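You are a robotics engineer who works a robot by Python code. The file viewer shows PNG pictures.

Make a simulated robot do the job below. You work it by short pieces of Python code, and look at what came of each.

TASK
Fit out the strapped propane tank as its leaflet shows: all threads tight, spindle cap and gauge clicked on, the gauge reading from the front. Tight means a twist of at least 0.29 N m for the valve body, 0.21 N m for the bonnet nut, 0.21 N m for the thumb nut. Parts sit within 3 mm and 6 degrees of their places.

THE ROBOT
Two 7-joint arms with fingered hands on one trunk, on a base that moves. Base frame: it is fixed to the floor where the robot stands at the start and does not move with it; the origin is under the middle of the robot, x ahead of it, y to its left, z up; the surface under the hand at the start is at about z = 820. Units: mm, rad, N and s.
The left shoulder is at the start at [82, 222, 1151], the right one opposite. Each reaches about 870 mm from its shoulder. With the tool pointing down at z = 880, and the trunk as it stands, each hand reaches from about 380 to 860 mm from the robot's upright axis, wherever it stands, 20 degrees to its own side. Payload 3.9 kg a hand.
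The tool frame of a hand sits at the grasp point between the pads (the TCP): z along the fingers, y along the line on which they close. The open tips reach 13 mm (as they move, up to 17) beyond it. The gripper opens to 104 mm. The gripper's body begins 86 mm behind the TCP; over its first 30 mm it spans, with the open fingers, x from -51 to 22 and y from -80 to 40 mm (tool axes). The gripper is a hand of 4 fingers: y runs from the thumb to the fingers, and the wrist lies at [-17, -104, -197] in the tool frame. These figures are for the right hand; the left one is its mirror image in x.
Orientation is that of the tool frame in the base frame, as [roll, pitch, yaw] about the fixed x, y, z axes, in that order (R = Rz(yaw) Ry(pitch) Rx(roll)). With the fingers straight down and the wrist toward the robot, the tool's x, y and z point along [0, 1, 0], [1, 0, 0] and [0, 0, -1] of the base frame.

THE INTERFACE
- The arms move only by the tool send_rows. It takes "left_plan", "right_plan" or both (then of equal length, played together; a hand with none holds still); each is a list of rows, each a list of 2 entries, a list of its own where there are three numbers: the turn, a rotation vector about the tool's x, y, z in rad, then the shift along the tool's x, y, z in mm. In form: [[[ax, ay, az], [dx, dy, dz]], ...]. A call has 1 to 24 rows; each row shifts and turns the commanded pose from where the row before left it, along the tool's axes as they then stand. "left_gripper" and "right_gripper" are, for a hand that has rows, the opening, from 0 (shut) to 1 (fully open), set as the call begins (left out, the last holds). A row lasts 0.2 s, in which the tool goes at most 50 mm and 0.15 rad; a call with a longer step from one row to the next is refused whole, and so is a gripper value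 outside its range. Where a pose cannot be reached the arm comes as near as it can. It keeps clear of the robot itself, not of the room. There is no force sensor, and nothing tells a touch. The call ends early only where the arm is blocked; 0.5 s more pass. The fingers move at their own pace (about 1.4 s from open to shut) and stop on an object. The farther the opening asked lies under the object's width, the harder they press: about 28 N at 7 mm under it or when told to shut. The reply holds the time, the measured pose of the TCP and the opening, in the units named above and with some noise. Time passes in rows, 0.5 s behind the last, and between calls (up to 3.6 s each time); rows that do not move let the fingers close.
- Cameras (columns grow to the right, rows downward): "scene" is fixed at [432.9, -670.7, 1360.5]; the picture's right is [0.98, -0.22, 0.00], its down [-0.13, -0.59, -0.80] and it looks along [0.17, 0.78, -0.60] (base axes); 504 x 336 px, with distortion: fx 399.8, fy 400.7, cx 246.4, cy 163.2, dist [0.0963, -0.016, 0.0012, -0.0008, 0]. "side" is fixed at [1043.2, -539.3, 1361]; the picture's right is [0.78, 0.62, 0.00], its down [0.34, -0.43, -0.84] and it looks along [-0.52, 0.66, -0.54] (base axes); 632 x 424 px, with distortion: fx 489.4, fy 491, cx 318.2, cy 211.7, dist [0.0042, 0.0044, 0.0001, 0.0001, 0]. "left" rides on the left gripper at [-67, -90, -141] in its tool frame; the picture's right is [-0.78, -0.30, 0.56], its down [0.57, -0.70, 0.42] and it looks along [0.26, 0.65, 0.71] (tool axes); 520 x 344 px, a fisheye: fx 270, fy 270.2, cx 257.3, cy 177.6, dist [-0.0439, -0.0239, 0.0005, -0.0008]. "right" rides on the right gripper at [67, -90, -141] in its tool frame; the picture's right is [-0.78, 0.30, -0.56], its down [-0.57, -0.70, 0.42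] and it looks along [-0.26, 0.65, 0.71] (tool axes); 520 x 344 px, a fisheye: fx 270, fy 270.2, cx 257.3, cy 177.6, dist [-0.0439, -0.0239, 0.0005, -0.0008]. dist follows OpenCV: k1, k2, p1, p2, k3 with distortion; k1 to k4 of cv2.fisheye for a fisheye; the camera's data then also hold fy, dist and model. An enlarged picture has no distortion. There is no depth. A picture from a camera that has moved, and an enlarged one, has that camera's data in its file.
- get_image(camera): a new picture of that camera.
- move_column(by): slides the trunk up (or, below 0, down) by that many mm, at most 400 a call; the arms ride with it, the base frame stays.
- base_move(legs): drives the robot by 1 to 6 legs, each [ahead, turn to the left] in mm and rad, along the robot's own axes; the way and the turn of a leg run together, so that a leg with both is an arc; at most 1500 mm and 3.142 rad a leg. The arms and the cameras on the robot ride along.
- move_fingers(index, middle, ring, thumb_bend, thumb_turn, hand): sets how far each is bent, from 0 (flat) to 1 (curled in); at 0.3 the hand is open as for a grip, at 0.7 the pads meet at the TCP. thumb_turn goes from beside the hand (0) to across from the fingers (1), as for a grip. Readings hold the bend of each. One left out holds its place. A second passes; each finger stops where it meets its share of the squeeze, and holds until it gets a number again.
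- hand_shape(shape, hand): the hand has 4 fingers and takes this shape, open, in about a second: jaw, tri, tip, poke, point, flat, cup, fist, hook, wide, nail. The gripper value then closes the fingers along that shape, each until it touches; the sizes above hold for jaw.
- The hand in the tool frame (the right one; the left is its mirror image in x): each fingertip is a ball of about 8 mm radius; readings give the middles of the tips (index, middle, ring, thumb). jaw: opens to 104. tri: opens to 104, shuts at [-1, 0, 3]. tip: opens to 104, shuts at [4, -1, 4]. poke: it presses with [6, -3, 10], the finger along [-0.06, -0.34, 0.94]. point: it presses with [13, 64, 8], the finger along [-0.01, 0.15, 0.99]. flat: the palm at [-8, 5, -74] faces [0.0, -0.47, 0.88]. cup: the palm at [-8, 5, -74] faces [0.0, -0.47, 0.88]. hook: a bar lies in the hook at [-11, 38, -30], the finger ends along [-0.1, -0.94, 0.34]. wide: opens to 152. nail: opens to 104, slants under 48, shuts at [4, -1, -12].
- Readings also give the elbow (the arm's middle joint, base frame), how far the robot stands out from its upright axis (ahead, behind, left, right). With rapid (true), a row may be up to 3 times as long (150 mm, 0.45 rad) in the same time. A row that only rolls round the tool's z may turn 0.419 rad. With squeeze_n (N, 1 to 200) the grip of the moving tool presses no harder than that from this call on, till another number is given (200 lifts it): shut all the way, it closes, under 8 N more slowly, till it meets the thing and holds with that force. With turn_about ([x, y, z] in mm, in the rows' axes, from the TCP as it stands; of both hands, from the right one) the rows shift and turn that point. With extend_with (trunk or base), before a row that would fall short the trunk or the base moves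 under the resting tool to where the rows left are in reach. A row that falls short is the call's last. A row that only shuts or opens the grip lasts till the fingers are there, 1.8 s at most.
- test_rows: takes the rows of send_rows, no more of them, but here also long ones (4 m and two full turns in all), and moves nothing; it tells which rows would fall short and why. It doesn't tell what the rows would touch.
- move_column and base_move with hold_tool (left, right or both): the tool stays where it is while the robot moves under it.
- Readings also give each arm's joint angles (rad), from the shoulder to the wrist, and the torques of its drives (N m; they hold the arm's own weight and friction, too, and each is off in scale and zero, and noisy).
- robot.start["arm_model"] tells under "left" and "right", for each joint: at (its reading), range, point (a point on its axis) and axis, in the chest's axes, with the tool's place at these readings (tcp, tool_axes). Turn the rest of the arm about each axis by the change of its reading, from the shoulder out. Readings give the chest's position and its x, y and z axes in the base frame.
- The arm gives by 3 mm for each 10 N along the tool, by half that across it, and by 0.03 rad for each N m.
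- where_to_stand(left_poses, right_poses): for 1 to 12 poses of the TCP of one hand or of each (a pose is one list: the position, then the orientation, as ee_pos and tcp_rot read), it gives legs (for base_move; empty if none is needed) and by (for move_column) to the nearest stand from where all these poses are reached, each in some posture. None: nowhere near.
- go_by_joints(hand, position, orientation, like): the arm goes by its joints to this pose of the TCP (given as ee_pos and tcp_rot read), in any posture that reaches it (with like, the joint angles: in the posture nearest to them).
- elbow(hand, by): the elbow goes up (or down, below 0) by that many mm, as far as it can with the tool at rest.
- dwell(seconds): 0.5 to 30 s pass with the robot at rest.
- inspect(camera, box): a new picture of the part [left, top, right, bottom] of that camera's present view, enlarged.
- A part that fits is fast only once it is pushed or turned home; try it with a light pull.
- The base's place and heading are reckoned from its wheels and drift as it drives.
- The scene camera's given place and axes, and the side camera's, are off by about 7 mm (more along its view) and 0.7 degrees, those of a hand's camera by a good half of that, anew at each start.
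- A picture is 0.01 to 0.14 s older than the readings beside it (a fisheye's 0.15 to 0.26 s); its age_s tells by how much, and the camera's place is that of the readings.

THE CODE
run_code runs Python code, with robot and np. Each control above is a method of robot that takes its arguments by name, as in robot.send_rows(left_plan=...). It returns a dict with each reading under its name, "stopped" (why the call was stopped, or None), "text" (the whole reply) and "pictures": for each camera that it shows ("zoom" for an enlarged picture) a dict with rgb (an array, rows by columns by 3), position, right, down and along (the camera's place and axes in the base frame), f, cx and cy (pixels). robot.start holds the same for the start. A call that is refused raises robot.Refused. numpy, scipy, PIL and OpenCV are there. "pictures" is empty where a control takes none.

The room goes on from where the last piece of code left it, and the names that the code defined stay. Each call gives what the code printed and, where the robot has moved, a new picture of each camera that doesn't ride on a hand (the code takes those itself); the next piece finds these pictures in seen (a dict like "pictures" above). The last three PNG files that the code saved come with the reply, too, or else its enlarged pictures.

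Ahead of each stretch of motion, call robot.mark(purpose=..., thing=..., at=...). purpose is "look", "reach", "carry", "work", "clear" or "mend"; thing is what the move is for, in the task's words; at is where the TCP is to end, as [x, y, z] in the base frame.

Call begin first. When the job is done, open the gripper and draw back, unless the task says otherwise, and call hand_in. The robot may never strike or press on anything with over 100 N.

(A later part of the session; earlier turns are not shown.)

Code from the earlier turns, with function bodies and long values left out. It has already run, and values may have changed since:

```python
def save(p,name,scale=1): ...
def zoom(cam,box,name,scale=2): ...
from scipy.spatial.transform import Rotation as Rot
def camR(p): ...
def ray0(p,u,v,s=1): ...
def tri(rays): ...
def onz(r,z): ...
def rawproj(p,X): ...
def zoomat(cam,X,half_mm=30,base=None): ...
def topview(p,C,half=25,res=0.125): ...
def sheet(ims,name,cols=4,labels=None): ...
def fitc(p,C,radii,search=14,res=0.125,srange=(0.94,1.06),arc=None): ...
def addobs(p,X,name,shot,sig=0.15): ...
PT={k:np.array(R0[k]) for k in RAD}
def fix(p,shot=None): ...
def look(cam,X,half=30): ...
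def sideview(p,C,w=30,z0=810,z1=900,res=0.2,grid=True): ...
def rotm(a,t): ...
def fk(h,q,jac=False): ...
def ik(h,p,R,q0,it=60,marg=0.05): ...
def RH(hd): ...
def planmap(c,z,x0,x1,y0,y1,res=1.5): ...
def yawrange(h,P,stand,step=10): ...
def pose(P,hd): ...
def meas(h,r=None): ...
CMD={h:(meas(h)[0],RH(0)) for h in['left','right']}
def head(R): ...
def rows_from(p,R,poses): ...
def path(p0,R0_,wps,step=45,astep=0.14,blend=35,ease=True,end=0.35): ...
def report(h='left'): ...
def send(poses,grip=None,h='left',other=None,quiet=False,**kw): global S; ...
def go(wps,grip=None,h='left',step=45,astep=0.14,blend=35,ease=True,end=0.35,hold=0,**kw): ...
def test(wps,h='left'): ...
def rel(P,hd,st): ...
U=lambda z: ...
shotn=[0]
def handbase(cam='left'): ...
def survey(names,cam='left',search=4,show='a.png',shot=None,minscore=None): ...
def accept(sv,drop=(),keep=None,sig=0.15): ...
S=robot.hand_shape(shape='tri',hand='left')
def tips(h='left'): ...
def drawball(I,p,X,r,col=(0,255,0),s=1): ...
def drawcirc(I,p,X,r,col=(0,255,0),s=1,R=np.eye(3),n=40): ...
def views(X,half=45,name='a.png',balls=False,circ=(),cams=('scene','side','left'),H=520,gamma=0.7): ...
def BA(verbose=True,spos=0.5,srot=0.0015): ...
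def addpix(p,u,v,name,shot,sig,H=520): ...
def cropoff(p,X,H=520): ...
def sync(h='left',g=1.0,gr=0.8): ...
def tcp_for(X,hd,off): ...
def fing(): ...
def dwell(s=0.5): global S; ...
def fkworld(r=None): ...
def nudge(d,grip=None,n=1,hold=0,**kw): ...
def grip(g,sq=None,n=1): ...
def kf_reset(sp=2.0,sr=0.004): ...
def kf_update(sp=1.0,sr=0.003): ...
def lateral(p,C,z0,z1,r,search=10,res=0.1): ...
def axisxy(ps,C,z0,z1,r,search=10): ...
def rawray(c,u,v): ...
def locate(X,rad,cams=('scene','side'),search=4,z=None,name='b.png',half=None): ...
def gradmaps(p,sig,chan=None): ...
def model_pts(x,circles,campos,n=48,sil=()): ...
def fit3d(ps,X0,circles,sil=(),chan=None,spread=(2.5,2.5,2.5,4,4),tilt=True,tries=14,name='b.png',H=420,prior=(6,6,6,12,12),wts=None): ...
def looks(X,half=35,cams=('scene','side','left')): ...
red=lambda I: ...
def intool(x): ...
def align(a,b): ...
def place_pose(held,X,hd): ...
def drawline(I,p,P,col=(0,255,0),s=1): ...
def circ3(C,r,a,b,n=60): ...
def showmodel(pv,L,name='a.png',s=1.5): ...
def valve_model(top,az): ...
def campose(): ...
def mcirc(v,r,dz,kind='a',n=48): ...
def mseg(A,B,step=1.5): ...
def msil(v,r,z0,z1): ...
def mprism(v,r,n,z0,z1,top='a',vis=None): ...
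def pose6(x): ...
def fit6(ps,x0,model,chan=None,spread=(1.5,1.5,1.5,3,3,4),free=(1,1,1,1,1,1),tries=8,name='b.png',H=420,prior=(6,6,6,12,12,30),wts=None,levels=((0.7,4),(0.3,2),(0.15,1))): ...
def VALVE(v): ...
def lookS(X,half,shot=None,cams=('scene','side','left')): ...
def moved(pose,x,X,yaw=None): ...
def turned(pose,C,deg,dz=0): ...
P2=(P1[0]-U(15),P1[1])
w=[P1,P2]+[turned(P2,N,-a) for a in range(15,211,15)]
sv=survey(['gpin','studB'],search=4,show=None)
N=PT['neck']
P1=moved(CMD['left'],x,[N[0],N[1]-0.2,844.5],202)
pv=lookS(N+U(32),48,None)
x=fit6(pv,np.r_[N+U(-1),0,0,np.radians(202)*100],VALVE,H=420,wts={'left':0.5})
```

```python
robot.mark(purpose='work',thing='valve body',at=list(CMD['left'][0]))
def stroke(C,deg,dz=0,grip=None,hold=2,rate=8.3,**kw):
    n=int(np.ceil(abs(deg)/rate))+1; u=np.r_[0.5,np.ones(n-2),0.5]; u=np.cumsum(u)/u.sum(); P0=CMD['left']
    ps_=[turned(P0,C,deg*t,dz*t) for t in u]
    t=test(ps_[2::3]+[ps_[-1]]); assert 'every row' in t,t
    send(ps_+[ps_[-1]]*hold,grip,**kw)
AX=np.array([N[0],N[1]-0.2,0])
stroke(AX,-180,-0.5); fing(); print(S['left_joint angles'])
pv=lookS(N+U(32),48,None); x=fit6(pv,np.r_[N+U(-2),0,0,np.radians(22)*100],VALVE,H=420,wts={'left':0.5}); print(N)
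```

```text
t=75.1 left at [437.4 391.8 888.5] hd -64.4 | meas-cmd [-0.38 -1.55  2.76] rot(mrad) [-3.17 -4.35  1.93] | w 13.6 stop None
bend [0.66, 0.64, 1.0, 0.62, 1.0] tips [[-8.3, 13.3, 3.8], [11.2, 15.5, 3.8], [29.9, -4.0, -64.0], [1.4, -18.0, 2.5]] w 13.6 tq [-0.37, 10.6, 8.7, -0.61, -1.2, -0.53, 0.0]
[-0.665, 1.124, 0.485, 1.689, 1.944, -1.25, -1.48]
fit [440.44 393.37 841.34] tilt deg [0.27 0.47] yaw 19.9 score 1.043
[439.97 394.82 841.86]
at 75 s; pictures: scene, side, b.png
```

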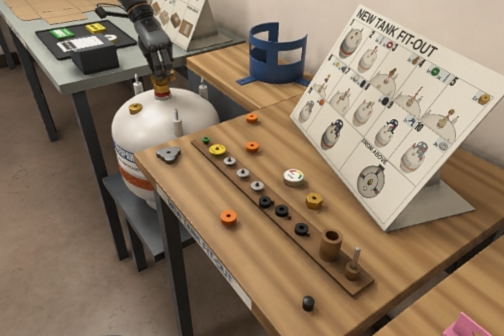

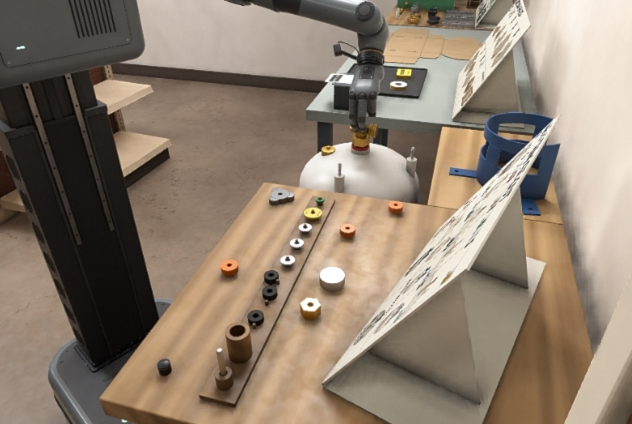

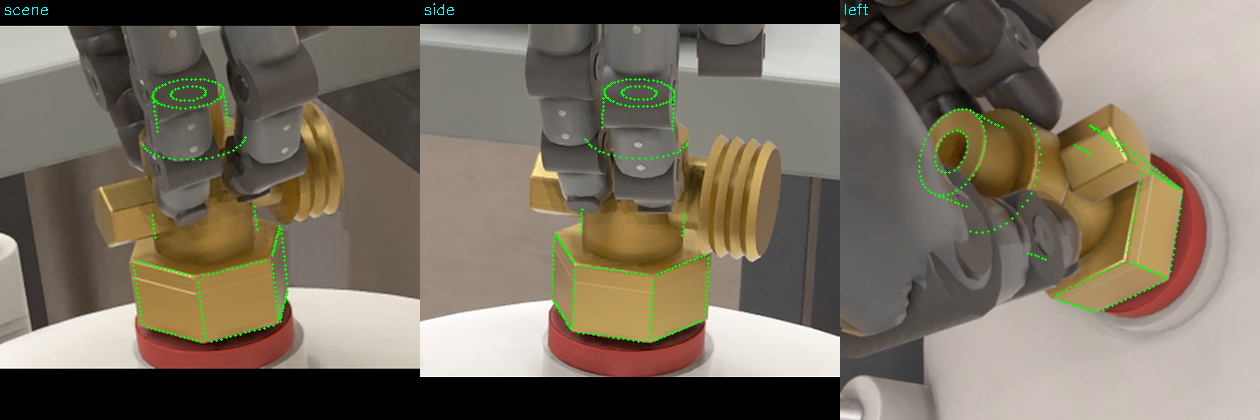

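```python
def vz(yaw,z0=840.,name='b.png'):
    pv=looks(N+U(25),42,('scene','side')); return fit6(pv,np.r_[N[0],N[1],z0,0,0,np.radians(yaw)*100],lambda v:mprism(v,22,6,0,20,top='n'),free=(0,0,1,0,0,1),spread=(0,0,1.5,0,0,12),name=name,H=360,prior=(6,6,6,12,12,60))
x1=vz(20,name='c.png')
def regrip(C,hd,z,opening,off=(0.6,-1.0),lift=0,sq=28,pre=3,close=4,rate=0.3):
    p0,R0_=CMD['left']; h0=head(R0_); P=np.r_[C[0],C[1],z]
    ps_=[(p0,R0_)]*(pre-1); Pm=np.r_[C[0],C[1],z+lift]; ps_.append((p0+(Pm-p0)*0.5,Rot.from_matrix([R0_,RH(h0)]).mean().as_matrix())); ps_.append((Pm,RH(h0)))
    d=(hd-h0)%360; n=int(np.ceil(np.radians(d)/rate))+1; u=np.r_[0.5,np.ones(n-2),0.5]; u=np.cumsum(u)/u.sum()
    ps_+=[(Pm,RH(h0+d*t)) for t in u]; Pe=P-RH(hd)@[off[0],off[1],0]
    if lift>8: ps_.append(((Pm+Pe)/2,RH(hd)))
    ps_.append((Pe,RH(hd)))
    t=test(ps_[pre:]); assert 'every row' in t,t
    send(ps_,opening,quiet=True); grip(0.0,sq,n=close)
regrip(AX,110,887.5,0.86,pre=4,close=1)
pv=lookS(N+U(32),48,None); showmodel(pv,valve_model(np.r_[N[:2],x1[2]+64],20),s=1.0)
```

```text
fit [439.97 394.82 840.42] tilt deg [0. 0.] yaw 19.5 score 1.224
t=84.6 left at [440.7 395.3 886.8] hd 110.1 | meas-cmd [ 0.51 -0.47 -0.7 ] rot(mrad) [ 4.06 -0.65  1.53] | w 14.6 stop None
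bend [0.65, 0.66, 0.99, 0.61, 1.0] tips [[-8.2, 14.4, 4.5], [10.5, 13.5, 3.8], [30.2, -7.3, -59.7], [-0.6, -20.7, 2.5]] w 14.6 tq [4.74, 7.63, 5.25, 5.66, -1.4, -0.29, -0.13]
at 85 s; pictures: scene, side, c.png, a.png
```

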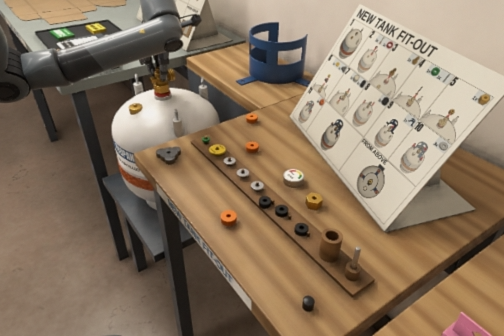

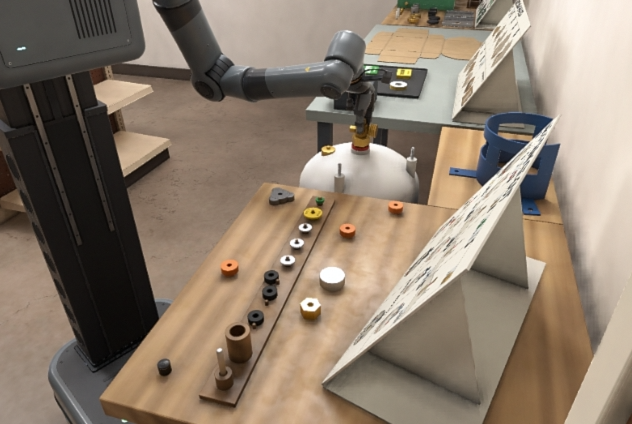

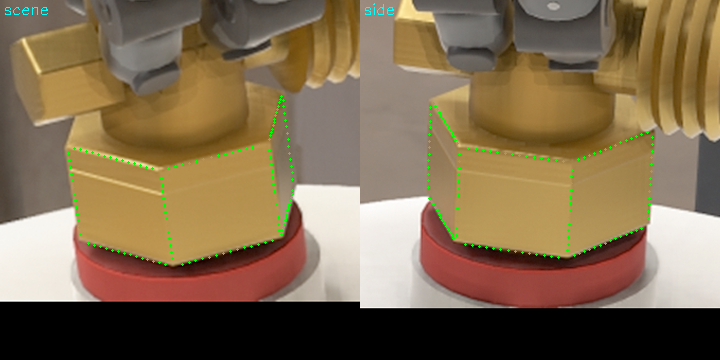

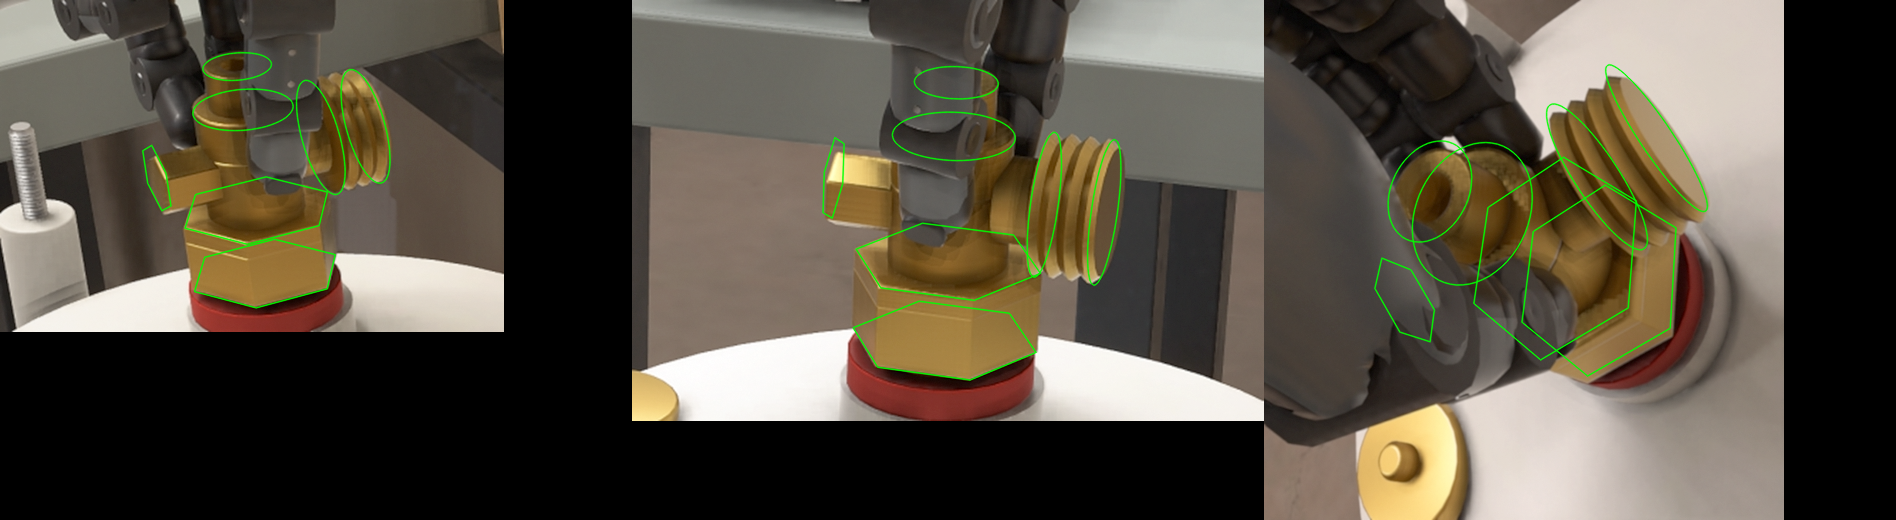

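```python
x1=vz(20,name=None)
stroke(AX,-100,-2.5); fing(); print(S['left_joint angles'])
x2=vz(-80,name='c.png')
```

```text
fit [439.97 394.82 840.42] tilt deg [0. 0.] yaw 19.4 score 1.200
t=88.0 left at [442.4 393.3 888. ] hd 10.2 | meas-cmd [ 1.34 -0.91  3.  ] rot(mrad) [ 3.65 -9.09  3.66] | w 13.0 stop None
bend [0.65, 0.65, 1.0, 0.61, 1.0] tips [[-8.2, 14.4, 4.5], [10.5, 13.5, 3.8], [30.1, -5.3, -64.4], [0.2, -20.1, 2.9]] w 13.0 tq [-2.31, 6.26, 7.75, 2.48, -0.94, -0.21, -0.13]
[-0.866, 0.817, 0.428, 2.142, 0.789, -0.782, 0.29]
fit [439.97 394.82 840.14] tilt deg [0. 0.] yaw -84.7 score 1.201
at 88 s; pictures: scene, side, c.png
```

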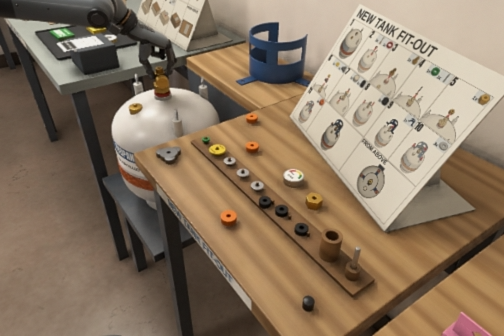

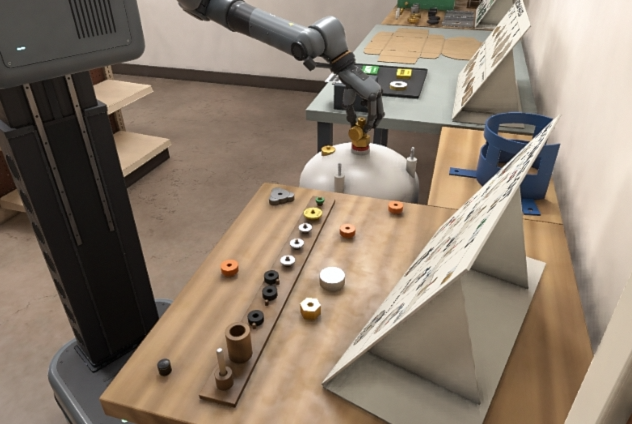

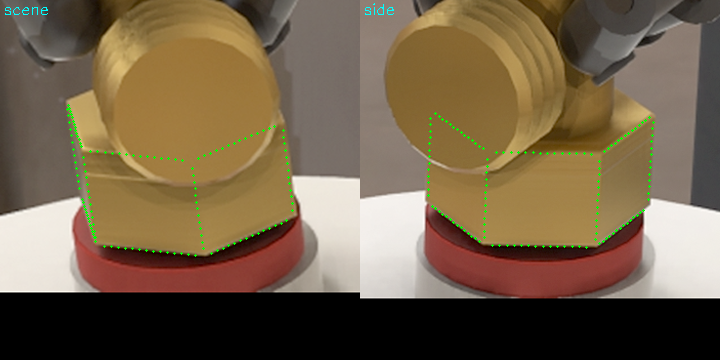

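```python
stroke(AX,-77,-0.2); fing(); print(S['left_joint angles'])
x3=vz(-160,name='c.png')
```

```text
t=90.7 left at [438.8 392.7 887.8] hd -67.0 | meas-cmd [-1.01 -0.77  3.  ] rot(mrad) [-2.28 -6.4  -0.44] | w 13.3 stop None
bend [0.65, 0.65, 1.0, 0.61, 1.0] tips [[-8.2, 14.4, 4.5], [10.5, 13.5, 3.8], [30.1, -5.3, -64.4], [-0.5, -19.9, 2.6]] w 13.3 tq [2.42, 11.79, 9.31, 0.67, -1.02, -0.07, -0.06]
[-0.592, 1.141, 0.442, 1.663, 1.894, -1.326, -1.447]
fit [439.97 394.82 839.93] tilt deg [0. 0.] yaw -160.7 score 1.180
at 91 s; pictures: scene, side, c.png
```

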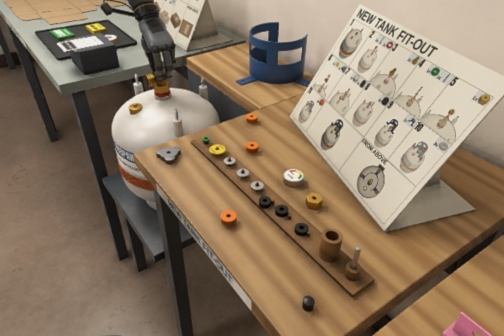

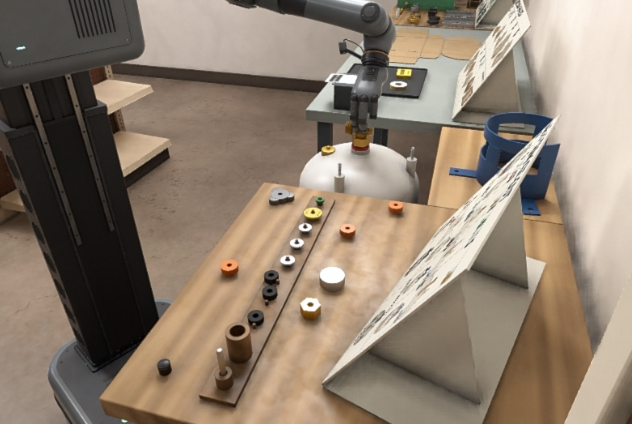

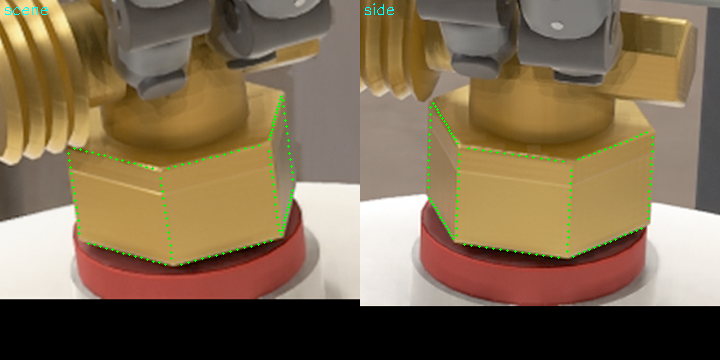

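```python
stroke(AX,-35,-0.1); fing(); print(S['left_joint angles'])
x3=vz(-195,name='c.png')
```

```text
t=92.4 left at [438.9 392.7 887. ] hd -101.5 | meas-cmd [-0.27 -1.07  2.3 ] rot(mrad) [-6.29 -2.78  9.43] | w 13.3 stop None
bend [0.66, 0.65, 1.0, 0.61, 1.0] tips [[-8.7, 12.7, 3.9], [10.5, 13.5, 3.8], [30.1, -5.3, -64.4], [-0.1, -19.9, 2.8]] w 13.3 tq [4.16, 13.66, 7.69, 0.87, -1.02, -0.38, 0.04]
[-0.325, 1.223, 0.223, 1.497, 1.88, -1.669, -1.911]
fit [439.97 394.82 839.71] tilt deg [0. 0.] yaw -194.8 score 1.276
at 92 s; pictures: scene, side, c.png
```

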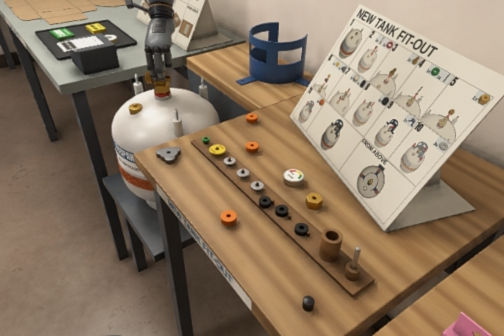

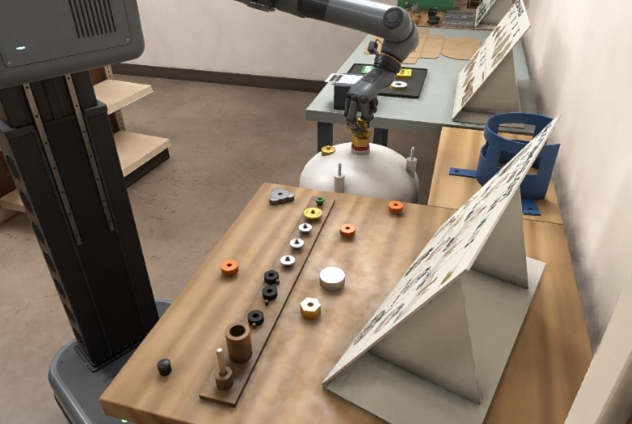

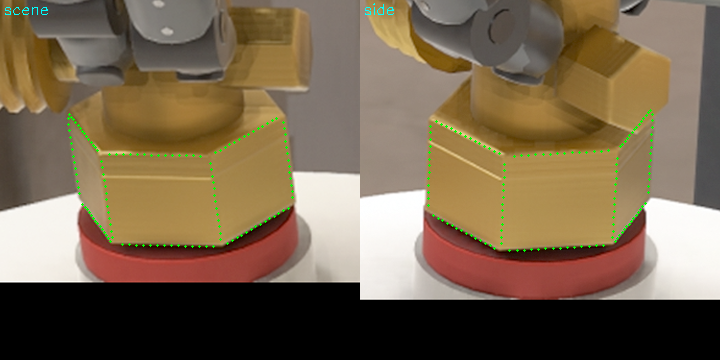

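```python
AX=np.array([N[0],N[1]-0.4,0])
regrip(AX,75,887.0,0.86,pre=4,close=1)
stroke(AX,-90,-1.5); fing(); print(S['left_joint angles'])
x3=vz(75,name='c.png')
```

```text
t=101.0 left at [440.2 395.5 886.9] hd 75.0 | meas-cmd [-0.61  0.27 -0.1 ] rot(mrad) [-0.21 -3.05 -0.79] | w 15.2 stop None
bend [0.64, 0.66, 0.98, 0.62, 1.0] tips [[-8.4, 16.6, 4.6], [10.8, 12.3, 4.5], [30.2, -7.0, -57.4], [0.5, -20.2, 3.4]] w 15.2 tq [3.19, 7.12, 6.01, 6.65, -1.32, 0.39, 0.14]
t=104.0 left at [442.2 396.4 887.5] hd -14.8 | meas-cmd [1.42 2.82 2.  ] rot(mrad) [  3.33 -10.81   2.97] | w 12.8 stop None
bend [0.64, 0.66, 1.0, 0.62, 1.0] tips [[-7.3, 15.0, 3.1], [10.8, 12.3, 4.5], [30.5, -4.5, -64.5], [1.0, -18.3, 3.6]] w 12.8 tq [-0.47, 7.62, 6.14, 4.37, 0.42, -0.56, 0.22]
[-0.913, 1.004, 0.515, 2.025, 1.405, -0.733, -0.403]
fit [439.97 394.82 839.49] tilt deg [0. 0.] yaw 80.2 score 1.253
at 104 s; pictures: scene, side, c.png
```

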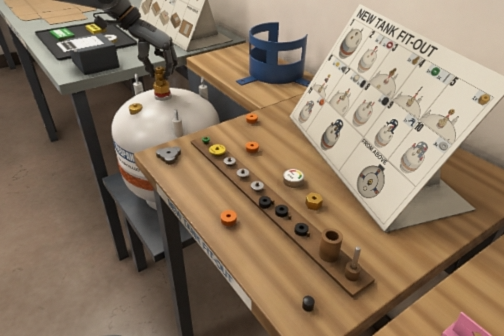

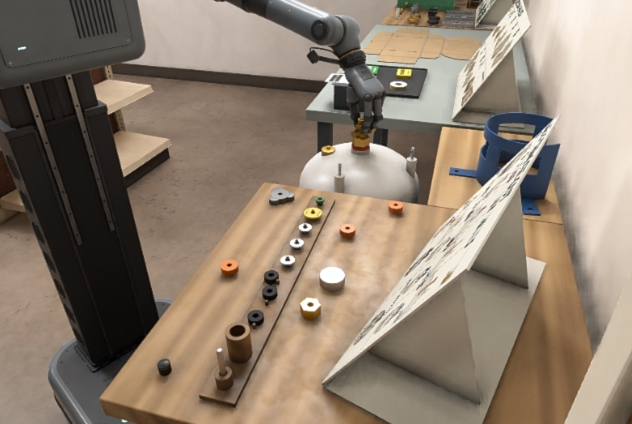

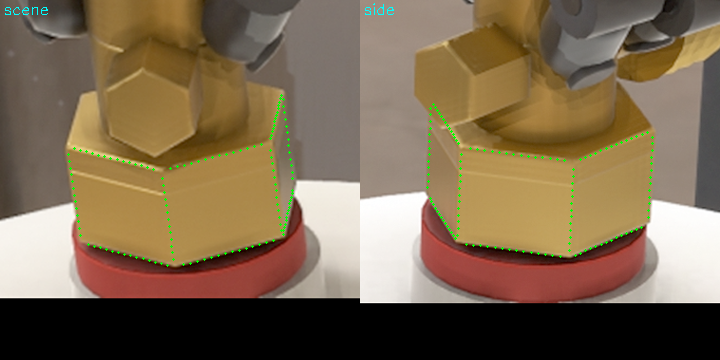

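```python
stroke(AX,-30,0,rate=6); fing(); print(S['left_joint angles'])
x3=vz(58,name='c.png')
```

```text
t=105.7 left at [443.  395.  886.6] hd -44.5 | meas-cmd [2.75 1.71 1.1 ] rot(mrad) [  0.35 -13.85   8.55] | w 12.7 stop None
bend [0.64, 0.66, 1.0, 0.62, 1.0] tips [[-7.3, 15.0, 3.1], [10.8, 12.3, 4.5], [30.5, -4.5, -64.5], [1.0, -18.3, 3.6]] w 12.7 tq [0.27, 9.06, 7.95, 2.2, 0.16, -1.28, 0.23]
[-0.759, 1.08, 0.527, 1.815, 1.806, -1.052, -1.096]
fit [439.97 394.82 839.42] tilt deg [0. 0.] yaw 51.2 score 1.300
at 106 s; pictures: scene, side, c.png
```

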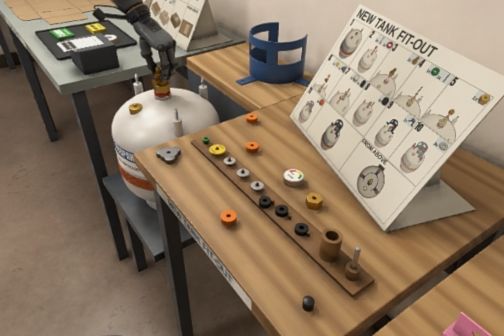

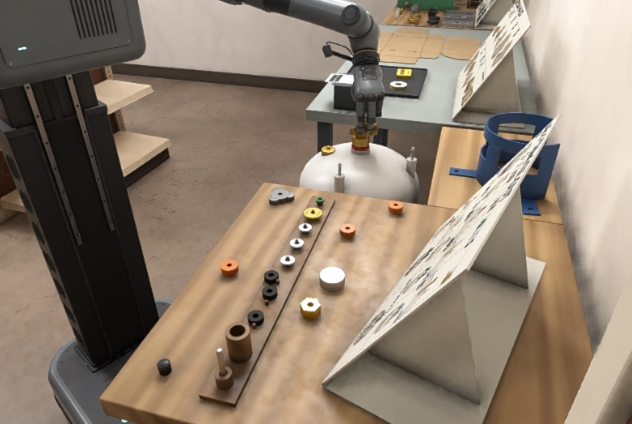

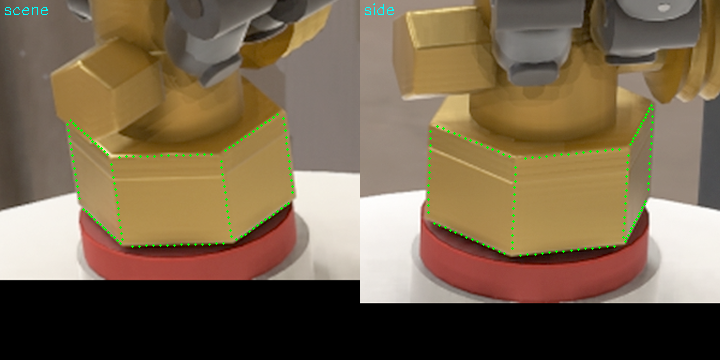

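```python
stroke(AX,-62,-0.2); fing(); print(S['left_joint angles'])
x3=vz(-10,name='c.png')
```

```text
t=108.0 left at [441.4 391.5 886.1] hd -107.0 | meas-cmd [ 2.3  -2.14  0.8 ] rot(mrad) [-5.19 -4.69  0.7 ] | w 13.0 stop None
bend [0.64, 0.67, 1.0, 0.61, 1.0] tips [[-7.3, 15.0, 3.1], [11.1, 12.1, 2.4], [30.5, -4.5, -64.5], [-1.4, -20.1, 2.9]] w 13.0 tq [2.13, 14.33, 6.87, -0.11, -1.19, -1.8, 0.31]
[-0.283, 1.25, 0.168, 1.487, 1.878, -1.693, -1.981]
fit [439.97 394.82 839.14] tilt deg [0. 0.] yaw -8.3 score 1.288
at 108 s; pictures: scene, side, c.png
```

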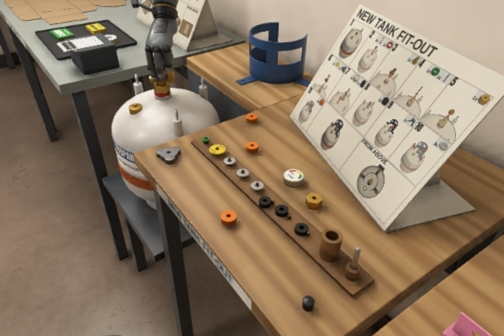

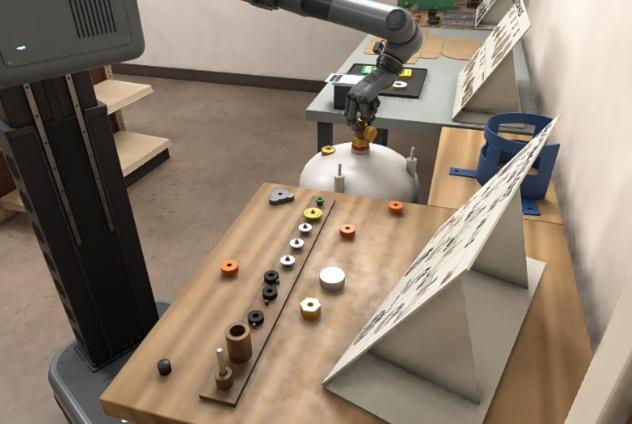

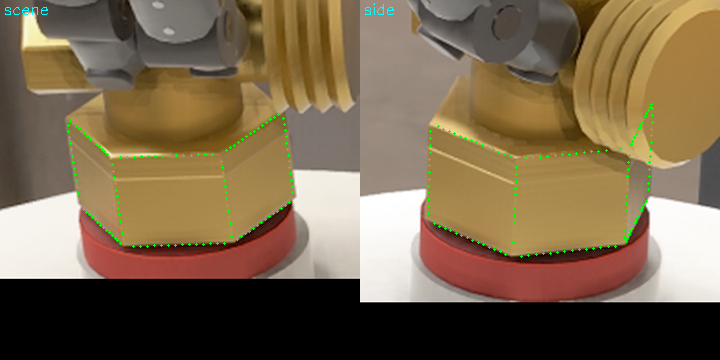

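```python
AX=np.array([N[0]+0.7,N[1]-0.6,0])
regrip(AX,82,886.3,0.86,pre=4,close=1)
stroke(AX,-150,-1.5); fing(); print(S['left_joint angles'])
x3=vz(-158,name='c.png')
```

```text
t=116.8 left at [440.9 394.8 885.8] hd 82.1 | meas-cmd [-0.5  -0.33 -0.5 ] rot(mrad) [-1.16  3.19  1.04] | w 16.7 stop None
bend [0.65, 0.65, 0.98, 0.61, 1.0] tips [[-8.0, 15.2, 4.5], [11.2, 14.0, 4.1], [29.8, -6.4, -59.6], [1.0, -19.3, 3.2]] w 16.7 tq [3.26, 7.5, 7.19, 6.19, -1.94, 0.33, 0.15]
t=121.4 left at [442.4 394.5 886.3] hd -67.7 | meas-cmd [1.91 1.43 1.5 ] rot(mrad) [ -5.49 -11.95   4.98] | w 14.0 stop None
bend [0.64, 0.66, 1.0, 0.61, 1.0] tips [[-7.6, 16.1, 4.3], [10.9, 12.8, 3.5], [30.0, -3.2, -64.8], [-0.9, -19.2, 3.0]] w 14.0 tq [0.85, 11.63, 7.84, 1.46, -0.12, -1.27, 0.18]
[-0.578, 1.138, 0.443, 1.653, 1.892, -1.34, -1.463]
fit [439.97 394.82 838.88] tilt deg [0. 0.] yaw -149.0 score 1.278
at 121 s; pictures: scene, side, c.png
```

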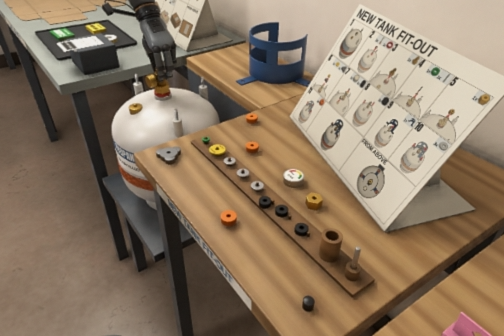

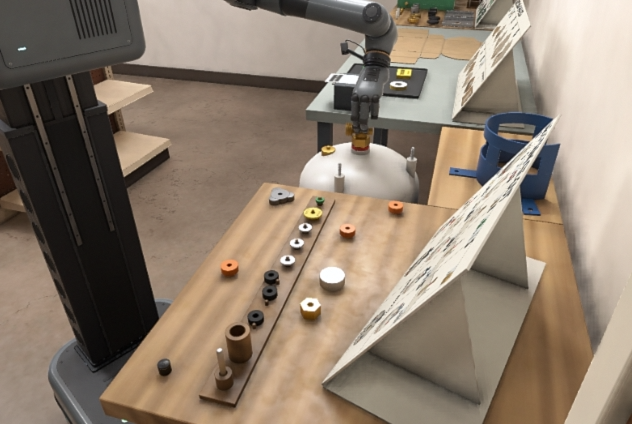

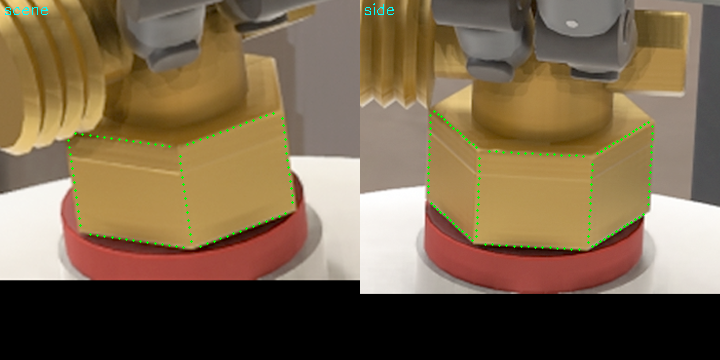

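```python
stroke(AX,-40,-0.1,rate=6); fing(); print(S['left_joint angles'])
x3=vz(-175,name='c.png')
```

```text
t=123.5 left at [441.2 392.1 885.9] hd -107.9 | meas-cmd [ 1.41 -1.36  1.2 ] rot(mrad) [-8.71 -8.74  2.13] | w 14.0 stop None
bend [0.64, 0.67, 1.0, 0.61, 1.0] tips [[-7.6, 16.1, 4.3], [11.6, 11.5, 3.9], [30.0, -3.2, -64.8], [-0.9, -19.2, 3.0]] w 14.0 tq [3.6, 14.18, 7.52, 1.19, -0.59, -1.12, 0.16]
[-0.276, 1.239, 0.173, 1.484, 1.866, -1.709, -1.99]
fit [439.97 394.82 838.56] tilt deg [0. 0.] yaw -188.8 score 1.229
at 124 s; pictures: scene, side, c.png
```

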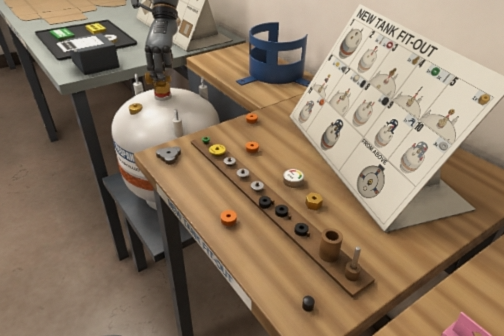

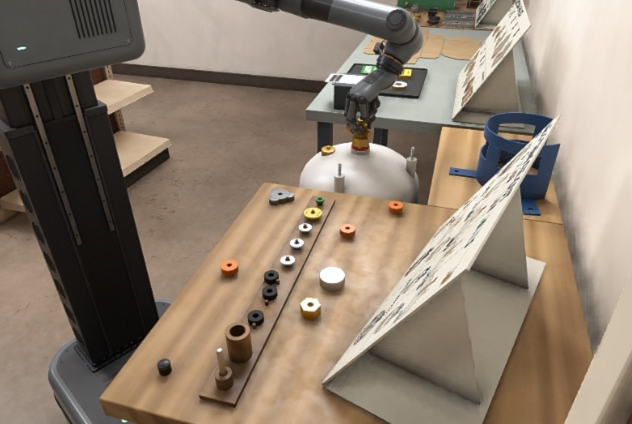

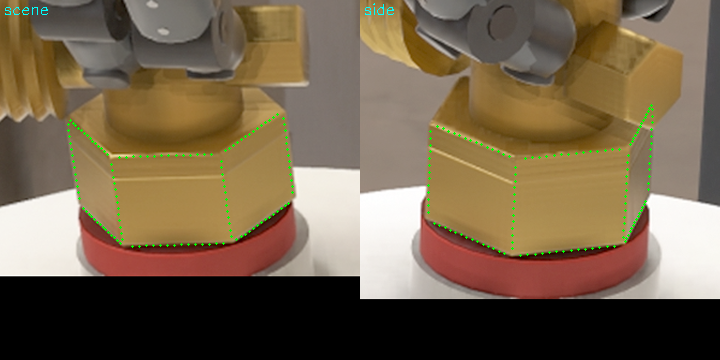

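```python
AX=np.array([N[0]+1.0,N[1]-0.6,0])
regrip(AX,81,885.8,0.86,pre=4,close=1)
stroke(AX,-120,-1.2); fing(); print(S['left_joint angles'])
x3=vz(60,name='c.png')
```

```text
t=132.4 left at [441.5 395.5 887.1] hd 81.4 | meas-cmd [-0.22  0.38  1.3 ] rot(mrad) [ 1.12 -3.21  7.49] | w 14.1 stop None
bend [0.66, 0.66, 0.98, 0.6, 1.0] tips [[-8.4, 12.8, 4.1], [11.1, 13.6, 3.3], [30.4, -6.5, -58.2], [0.3, -20.8, 3.2]] w 14.1 tq [2.69, 6.23, 5.06, 7.13, -1.27, -0.02, -0.09]
t=136.1 left at [440.  390.7 886.3] hd -38.5 | meas-cmd [-1.37 -2.43  1.7 ] rot(mrad) [-6.63 -8.26  7.88] | w 13.3 stop None
bend [0.66, 0.65, 1.0, 0.6, 1.0] tips [[-8.4, 12.8, 4.1], [11.4, 13.4, 3.9], [29.9, -4.1, -64.3], [-0.7, -20.1, 3.0]] w 13.3 tq [0.56, 9.85, 9.72, -0.08, -1.29, 0.06, -0.18]
[-0.794, 1.068, 0.531, 1.855, 1.766, -0.984, -0.983]
fit [439.97 394.82 838.24] tilt deg [0. 0.] yaw 48.8 score 1.189
at 136 s; pictures: scene, side, c.png
```

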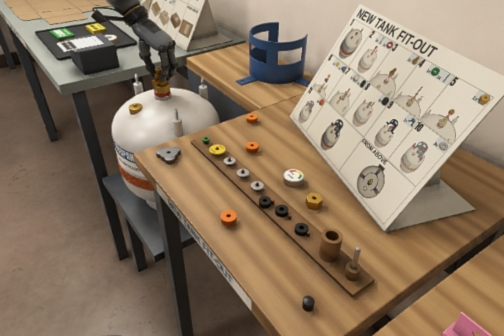

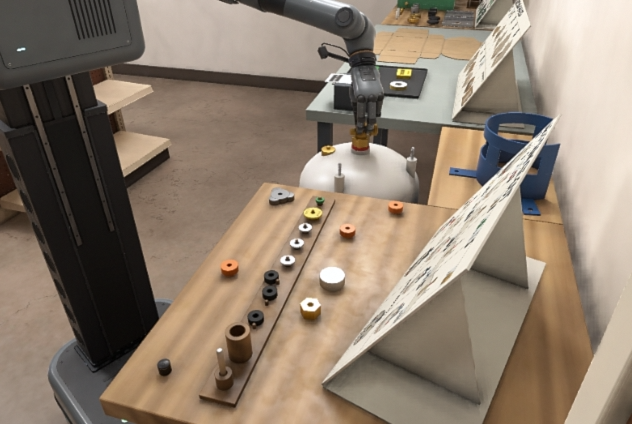

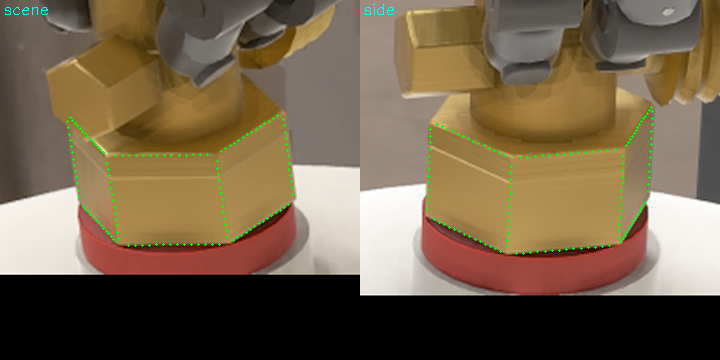

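```python
stroke(AX,-65,-0.2,rate=7); fing(); print(S['left_joint angles'])
x3=vz(-5,name='c.png')
```

```text
t=138.8 left at [437.3 392.8 885.5] hd -103.9 | meas-cmd [-2.84 -0.6   1.1 ] rot(mrad) [-6.88 -4.47  1.33] | w 13.1 stop None
bend [0.66, 0.65, 1.0, 0.6, 1.0] tips [[-8.4, 12.8, 4.1], [11.4, 13.4, 3.9], [29.9, -4.1, -64.3], [-0.7, -20.1, 3.0]] w 13.1 tq [5.83, 14.92, 10.07, 0.86, -1.21, 0.23, -0.08]
[-0.312, 1.244, 0.194, 1.492, 1.89, -1.674, -1.944]
fit [439.97 394.82 837.91] tilt deg [0. 0.] yaw -17.5 score 1.191
at 139 s; pictures: scene, side, c.png
```

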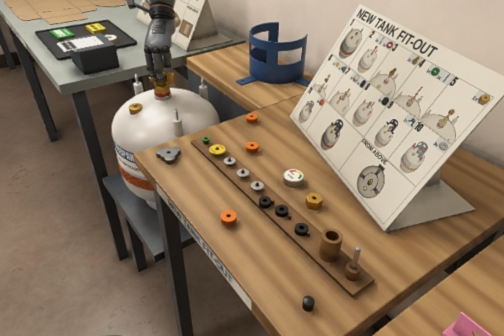

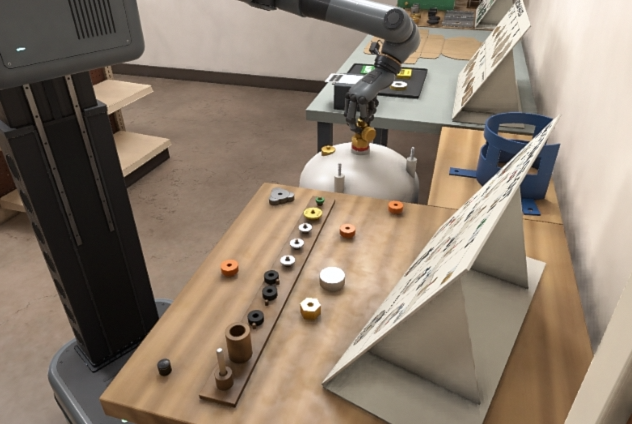

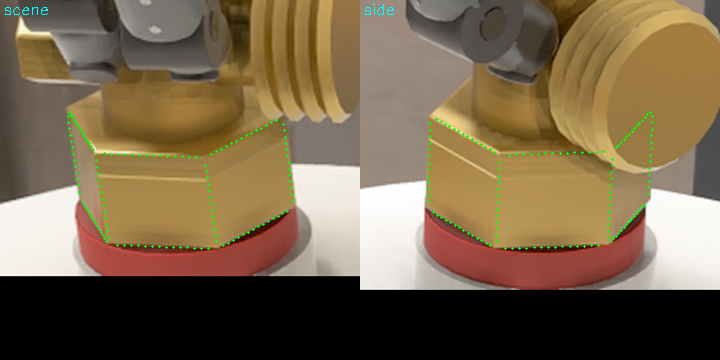

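```python
AX=np.array([N[0]+0.4,N[1]-0.6,0])
regrip(AX,72.5,885.0,0.86,pre=4,close=1)
stroke(AX,-80,-1.0,rate=7); fing(); print(S['left_joint angles'])
x3=vz(-90,name='c.png')
```

```text
t=148.1 left at [438.8 396.6 885.1] hd 72.8 | meas-cmd [-2.44  1.6   0.1 ] rot(mrad) [-4.92 -3.7   4.83] | w 14.7 stop None
bend [0.65, 0.67, 1.0, 0.61, 1.0] tips [[-7.7, 15.2, 3.5], [10.3, 11.5, 3.0], [30.1, -6.2, -61.6], [2.9, -21.3, 2.6]] w 14.7 tq [4.36, 9.03, 8.06, 6.65, -2.09, 0.43, 0.07]
t=151.2 left at [440.2 395.2 884.4] hd -6.9 | meas-cmd [-1.08  1.7   0.4 ] rot(mrad) [  2.51 -12.    10.08] | w 14.0 stop None
bend [0.63, 0.67, 1.0, 0.61, 1.0] tips [[-7.9, 16.2, 4.0], [10.3, 11.5, 3.0], [30.5, -5.3, -65.5], [-0.3, -19.0, 2.7]] w 14.0 tq [-1.09, 6.64, 8.27, 4.13, -0.19, -0.17, 0.09]
[-0.895, 0.925, 0.494, 2.065, 1.208, -0.735, -0.195]
fit [439.97 394.82 837.78] tilt deg [0. 0.] yaw -90.0 score 1.016
at 151 s; pictures: scene, side, c.png
```

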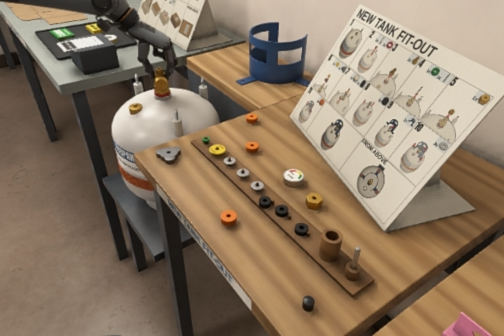

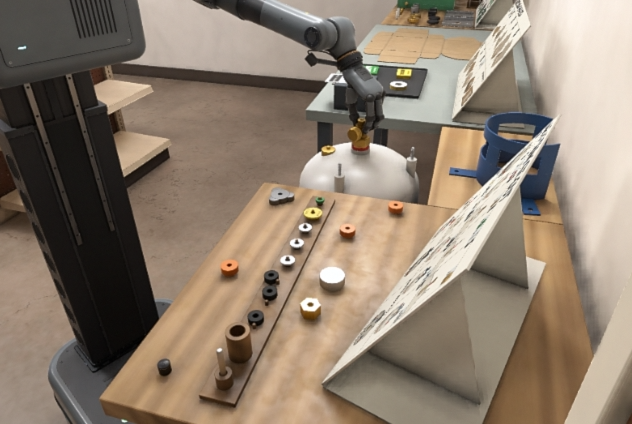

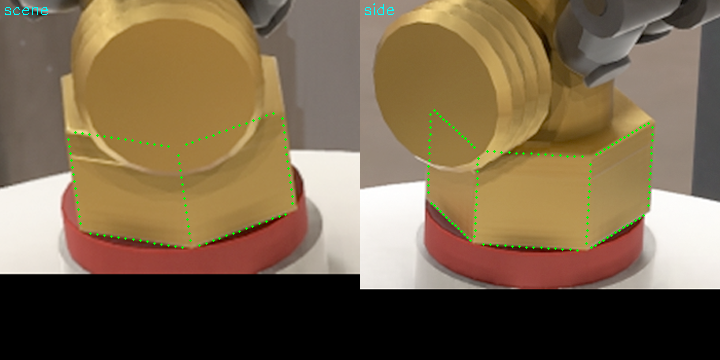

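```python
stroke(AX,-62,-0.1,rate=6); fing(); print(S['left_joint angles'])
x3=vz(-135,name='c.png')
```

```text
t=154.1 left at [443.3 393.3 885. ] hd -69.0 | meas-cmd [3.14 0.22 1.1 ] rot(mrad) [ -5.78 -11.82   9.16] | w 14.3 stop None
bend [0.63, 0.67, 1.0, 0.61, 1.0] tips [[-7.9, 16.2, 4.0], [11.5, 13.1, 3.3], [30.5, -5.3, -65.5], [1.1, -18.9, 2.0]] w 14.3 tq [-0.32, 12.35, 7.81, 0.45, -0.98, -1.71, 0.19]
[-0.56, 1.14, 0.429, 1.635, 1.892, -1.356, -1.485]
fit [439.97 394.82 837.71] tilt deg [0. 0.] yaw -152.4 score 1.092
at 154 s; pictures: scene, side, c.png
```

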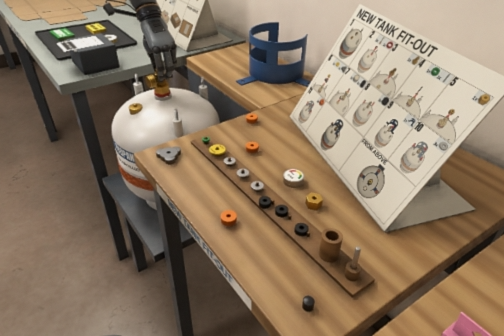

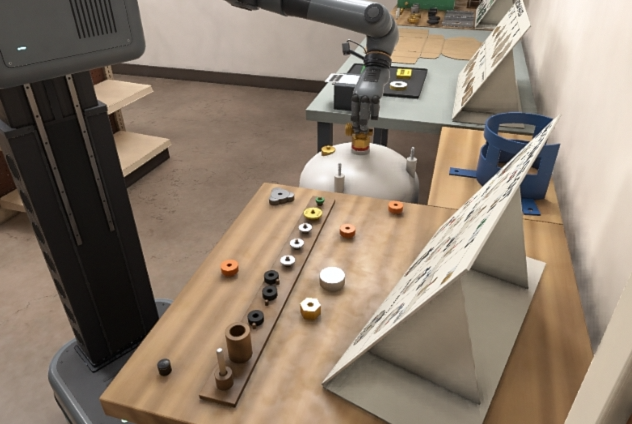

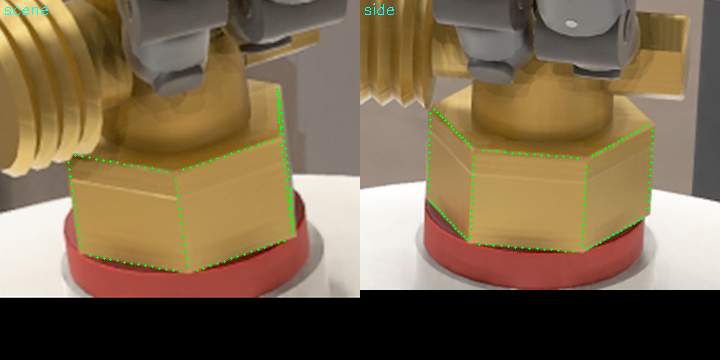

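```python
stroke(AX,-35,-0.1,rate=5); fing(); print(S['left_joint angles'])
x3=vz(-172,name='c.png')
```

```text
t=156.2 left at [442.8 391.9 884.3] hd -104.1 | meas-cmd [ 3.26 -1.5   0.5 ] rot(mrad) [-14.46 -13.86   6.98] | w 14.3 stop None
bend [0.63, 0.68, 1.0, 0.61, 1.0] tips [[-7.9, 16.2, 4.0], [10.9, 12.4, 3.0], [30.5, -5.3, -65.5], [-1.2, -19.1, 1.5]] w 14.3 tq [0.23, 14.89, 7.45, -0.54, -2.07, -2.44, 0.36]
[-0.298, 1.218, 0.209, 1.485, 1.868, -1.688, -1.951]
fit [439.97 394.82 837.45] tilt deg [0. 0.] yaw -182.4 score 1.041
at 156 s; pictures: scene, side, c.png
```

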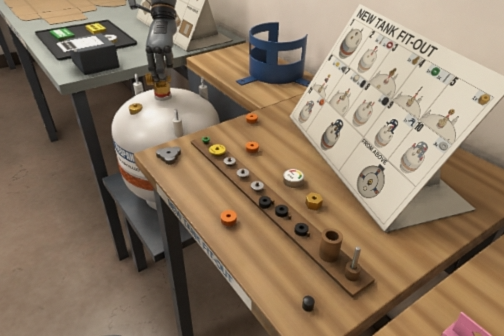

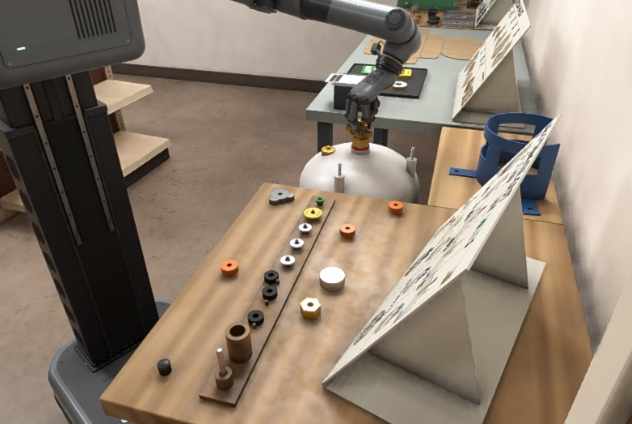

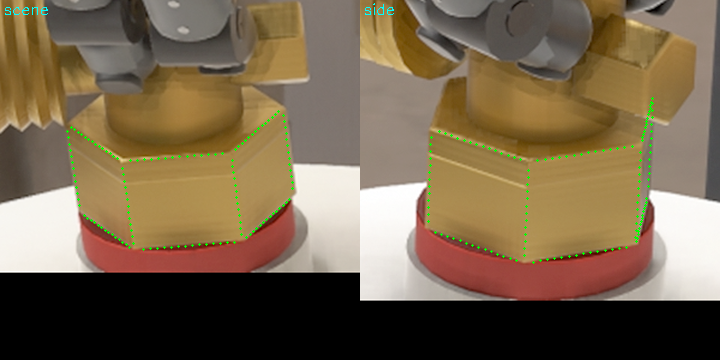

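```python
regrip(AX,88,884.5,0.86,pre=4,close=1)
x3=vz(178,name=None)
stroke(AX,-45,-0.3,rate=5); fing(); print(S['left_joint angles'])
x3=vz(150,name='c.png')
```

```text
t=166.0 left at [438.5 397.  884. ] hd 88.1 | meas-cmd [-2.5  1.8 -0.5] rot(mrad) [ 1.42 -5.05  2.32] | w 13.9 stop None
bend [0.65, 0.67, 0.99, 0.6, 1.0] tips [[-8.2, 14.2, 4.1], [11.5, 10.9, 4.1], [30.4, -6.7, -59.4], [1.8, -21.0, 3.1]] w 13.9 tq [4.1, 6.41, 5.29, 7.05, -1.56, 0.43, 0.15]
fit [439.97 394.82 837.5 ] tilt deg [0. 0.] yaw 178.0 score 1.024
t=168.8 left at [437.8 398.4 884.9] hd 43.8 | meas-cmd [-3.71  3.93  0.7 ] rot(mrad) [ 4.    1.59 13.71] | w 11.8 stop None
bend [0.63, 0.7, 1.0, 0.6, 0.99] tips [[-7.7, 15.9, 5.5], [11.2, 8.0, 3.2], [30.1, -4.8, -63.6], [-3.3, -19.5, 3.1]] w 11.8 tq [3.32, 6.59, 4.5, 8.59, 0.0, 1.32, -0.14]
[-0.667, 0.548, 0.342, 2.175, 0.225, -1.159, 0.843]
fit [439.97 394.82 837.65] tilt deg [0. 0.] yaw 160.8 score 1.124
at 169 s; pictures: scene, side, c.png
```

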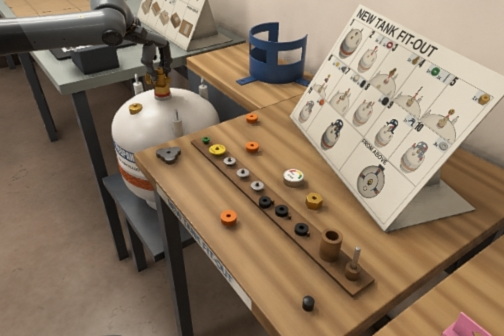

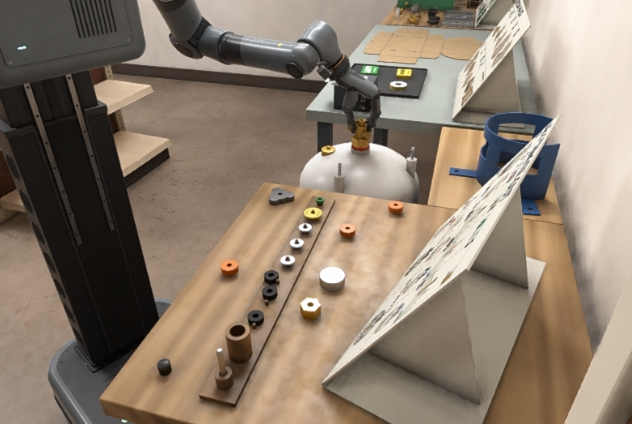

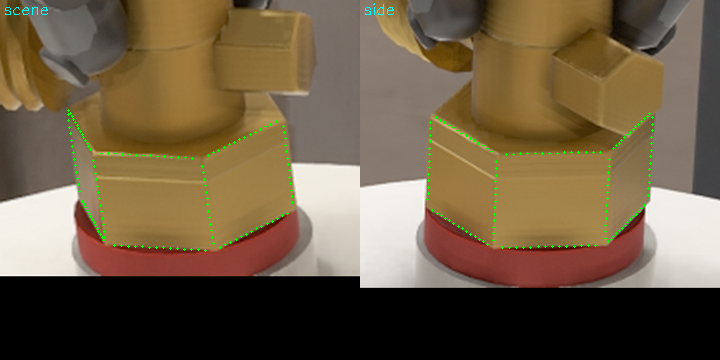

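```python
stroke(AX,-15,0,rate=4); fing(); print(S['left_joint angles'])
x3=vz(158,name='c.png')
ps=views(N+U(45),40,balls=False,H=420)
```

```text
t=170.3 left at [438.3 398.9 884.9] hd 29.3 | meas-cmd [-3.23  4.74  0.7 ] rot(mrad) [ 7.55 -3.39 22.49] | w 11.8 stop None
bend [0.62, 0.7, 1.0, 0.6, 1.0] tips [[-8.2, 16.7, 5.6], [11.2, 8.0, 3.2], [30.1, -4.8, -63.6], [-1.9, -20.0, 3.3]] w 11.8 tq [1.89, 7.33, 4.22, 8.96, 0.26, 1.48, -0.18]
[-0.754, 0.639, 0.382, 2.169, 0.435, -0.988, 0.62]
fit [439.97 394.82 837.64] tilt deg [0. 0.] yaw 151.7 score 1.147
at 170 s; pictures: scene, side, c.png, a.png
```

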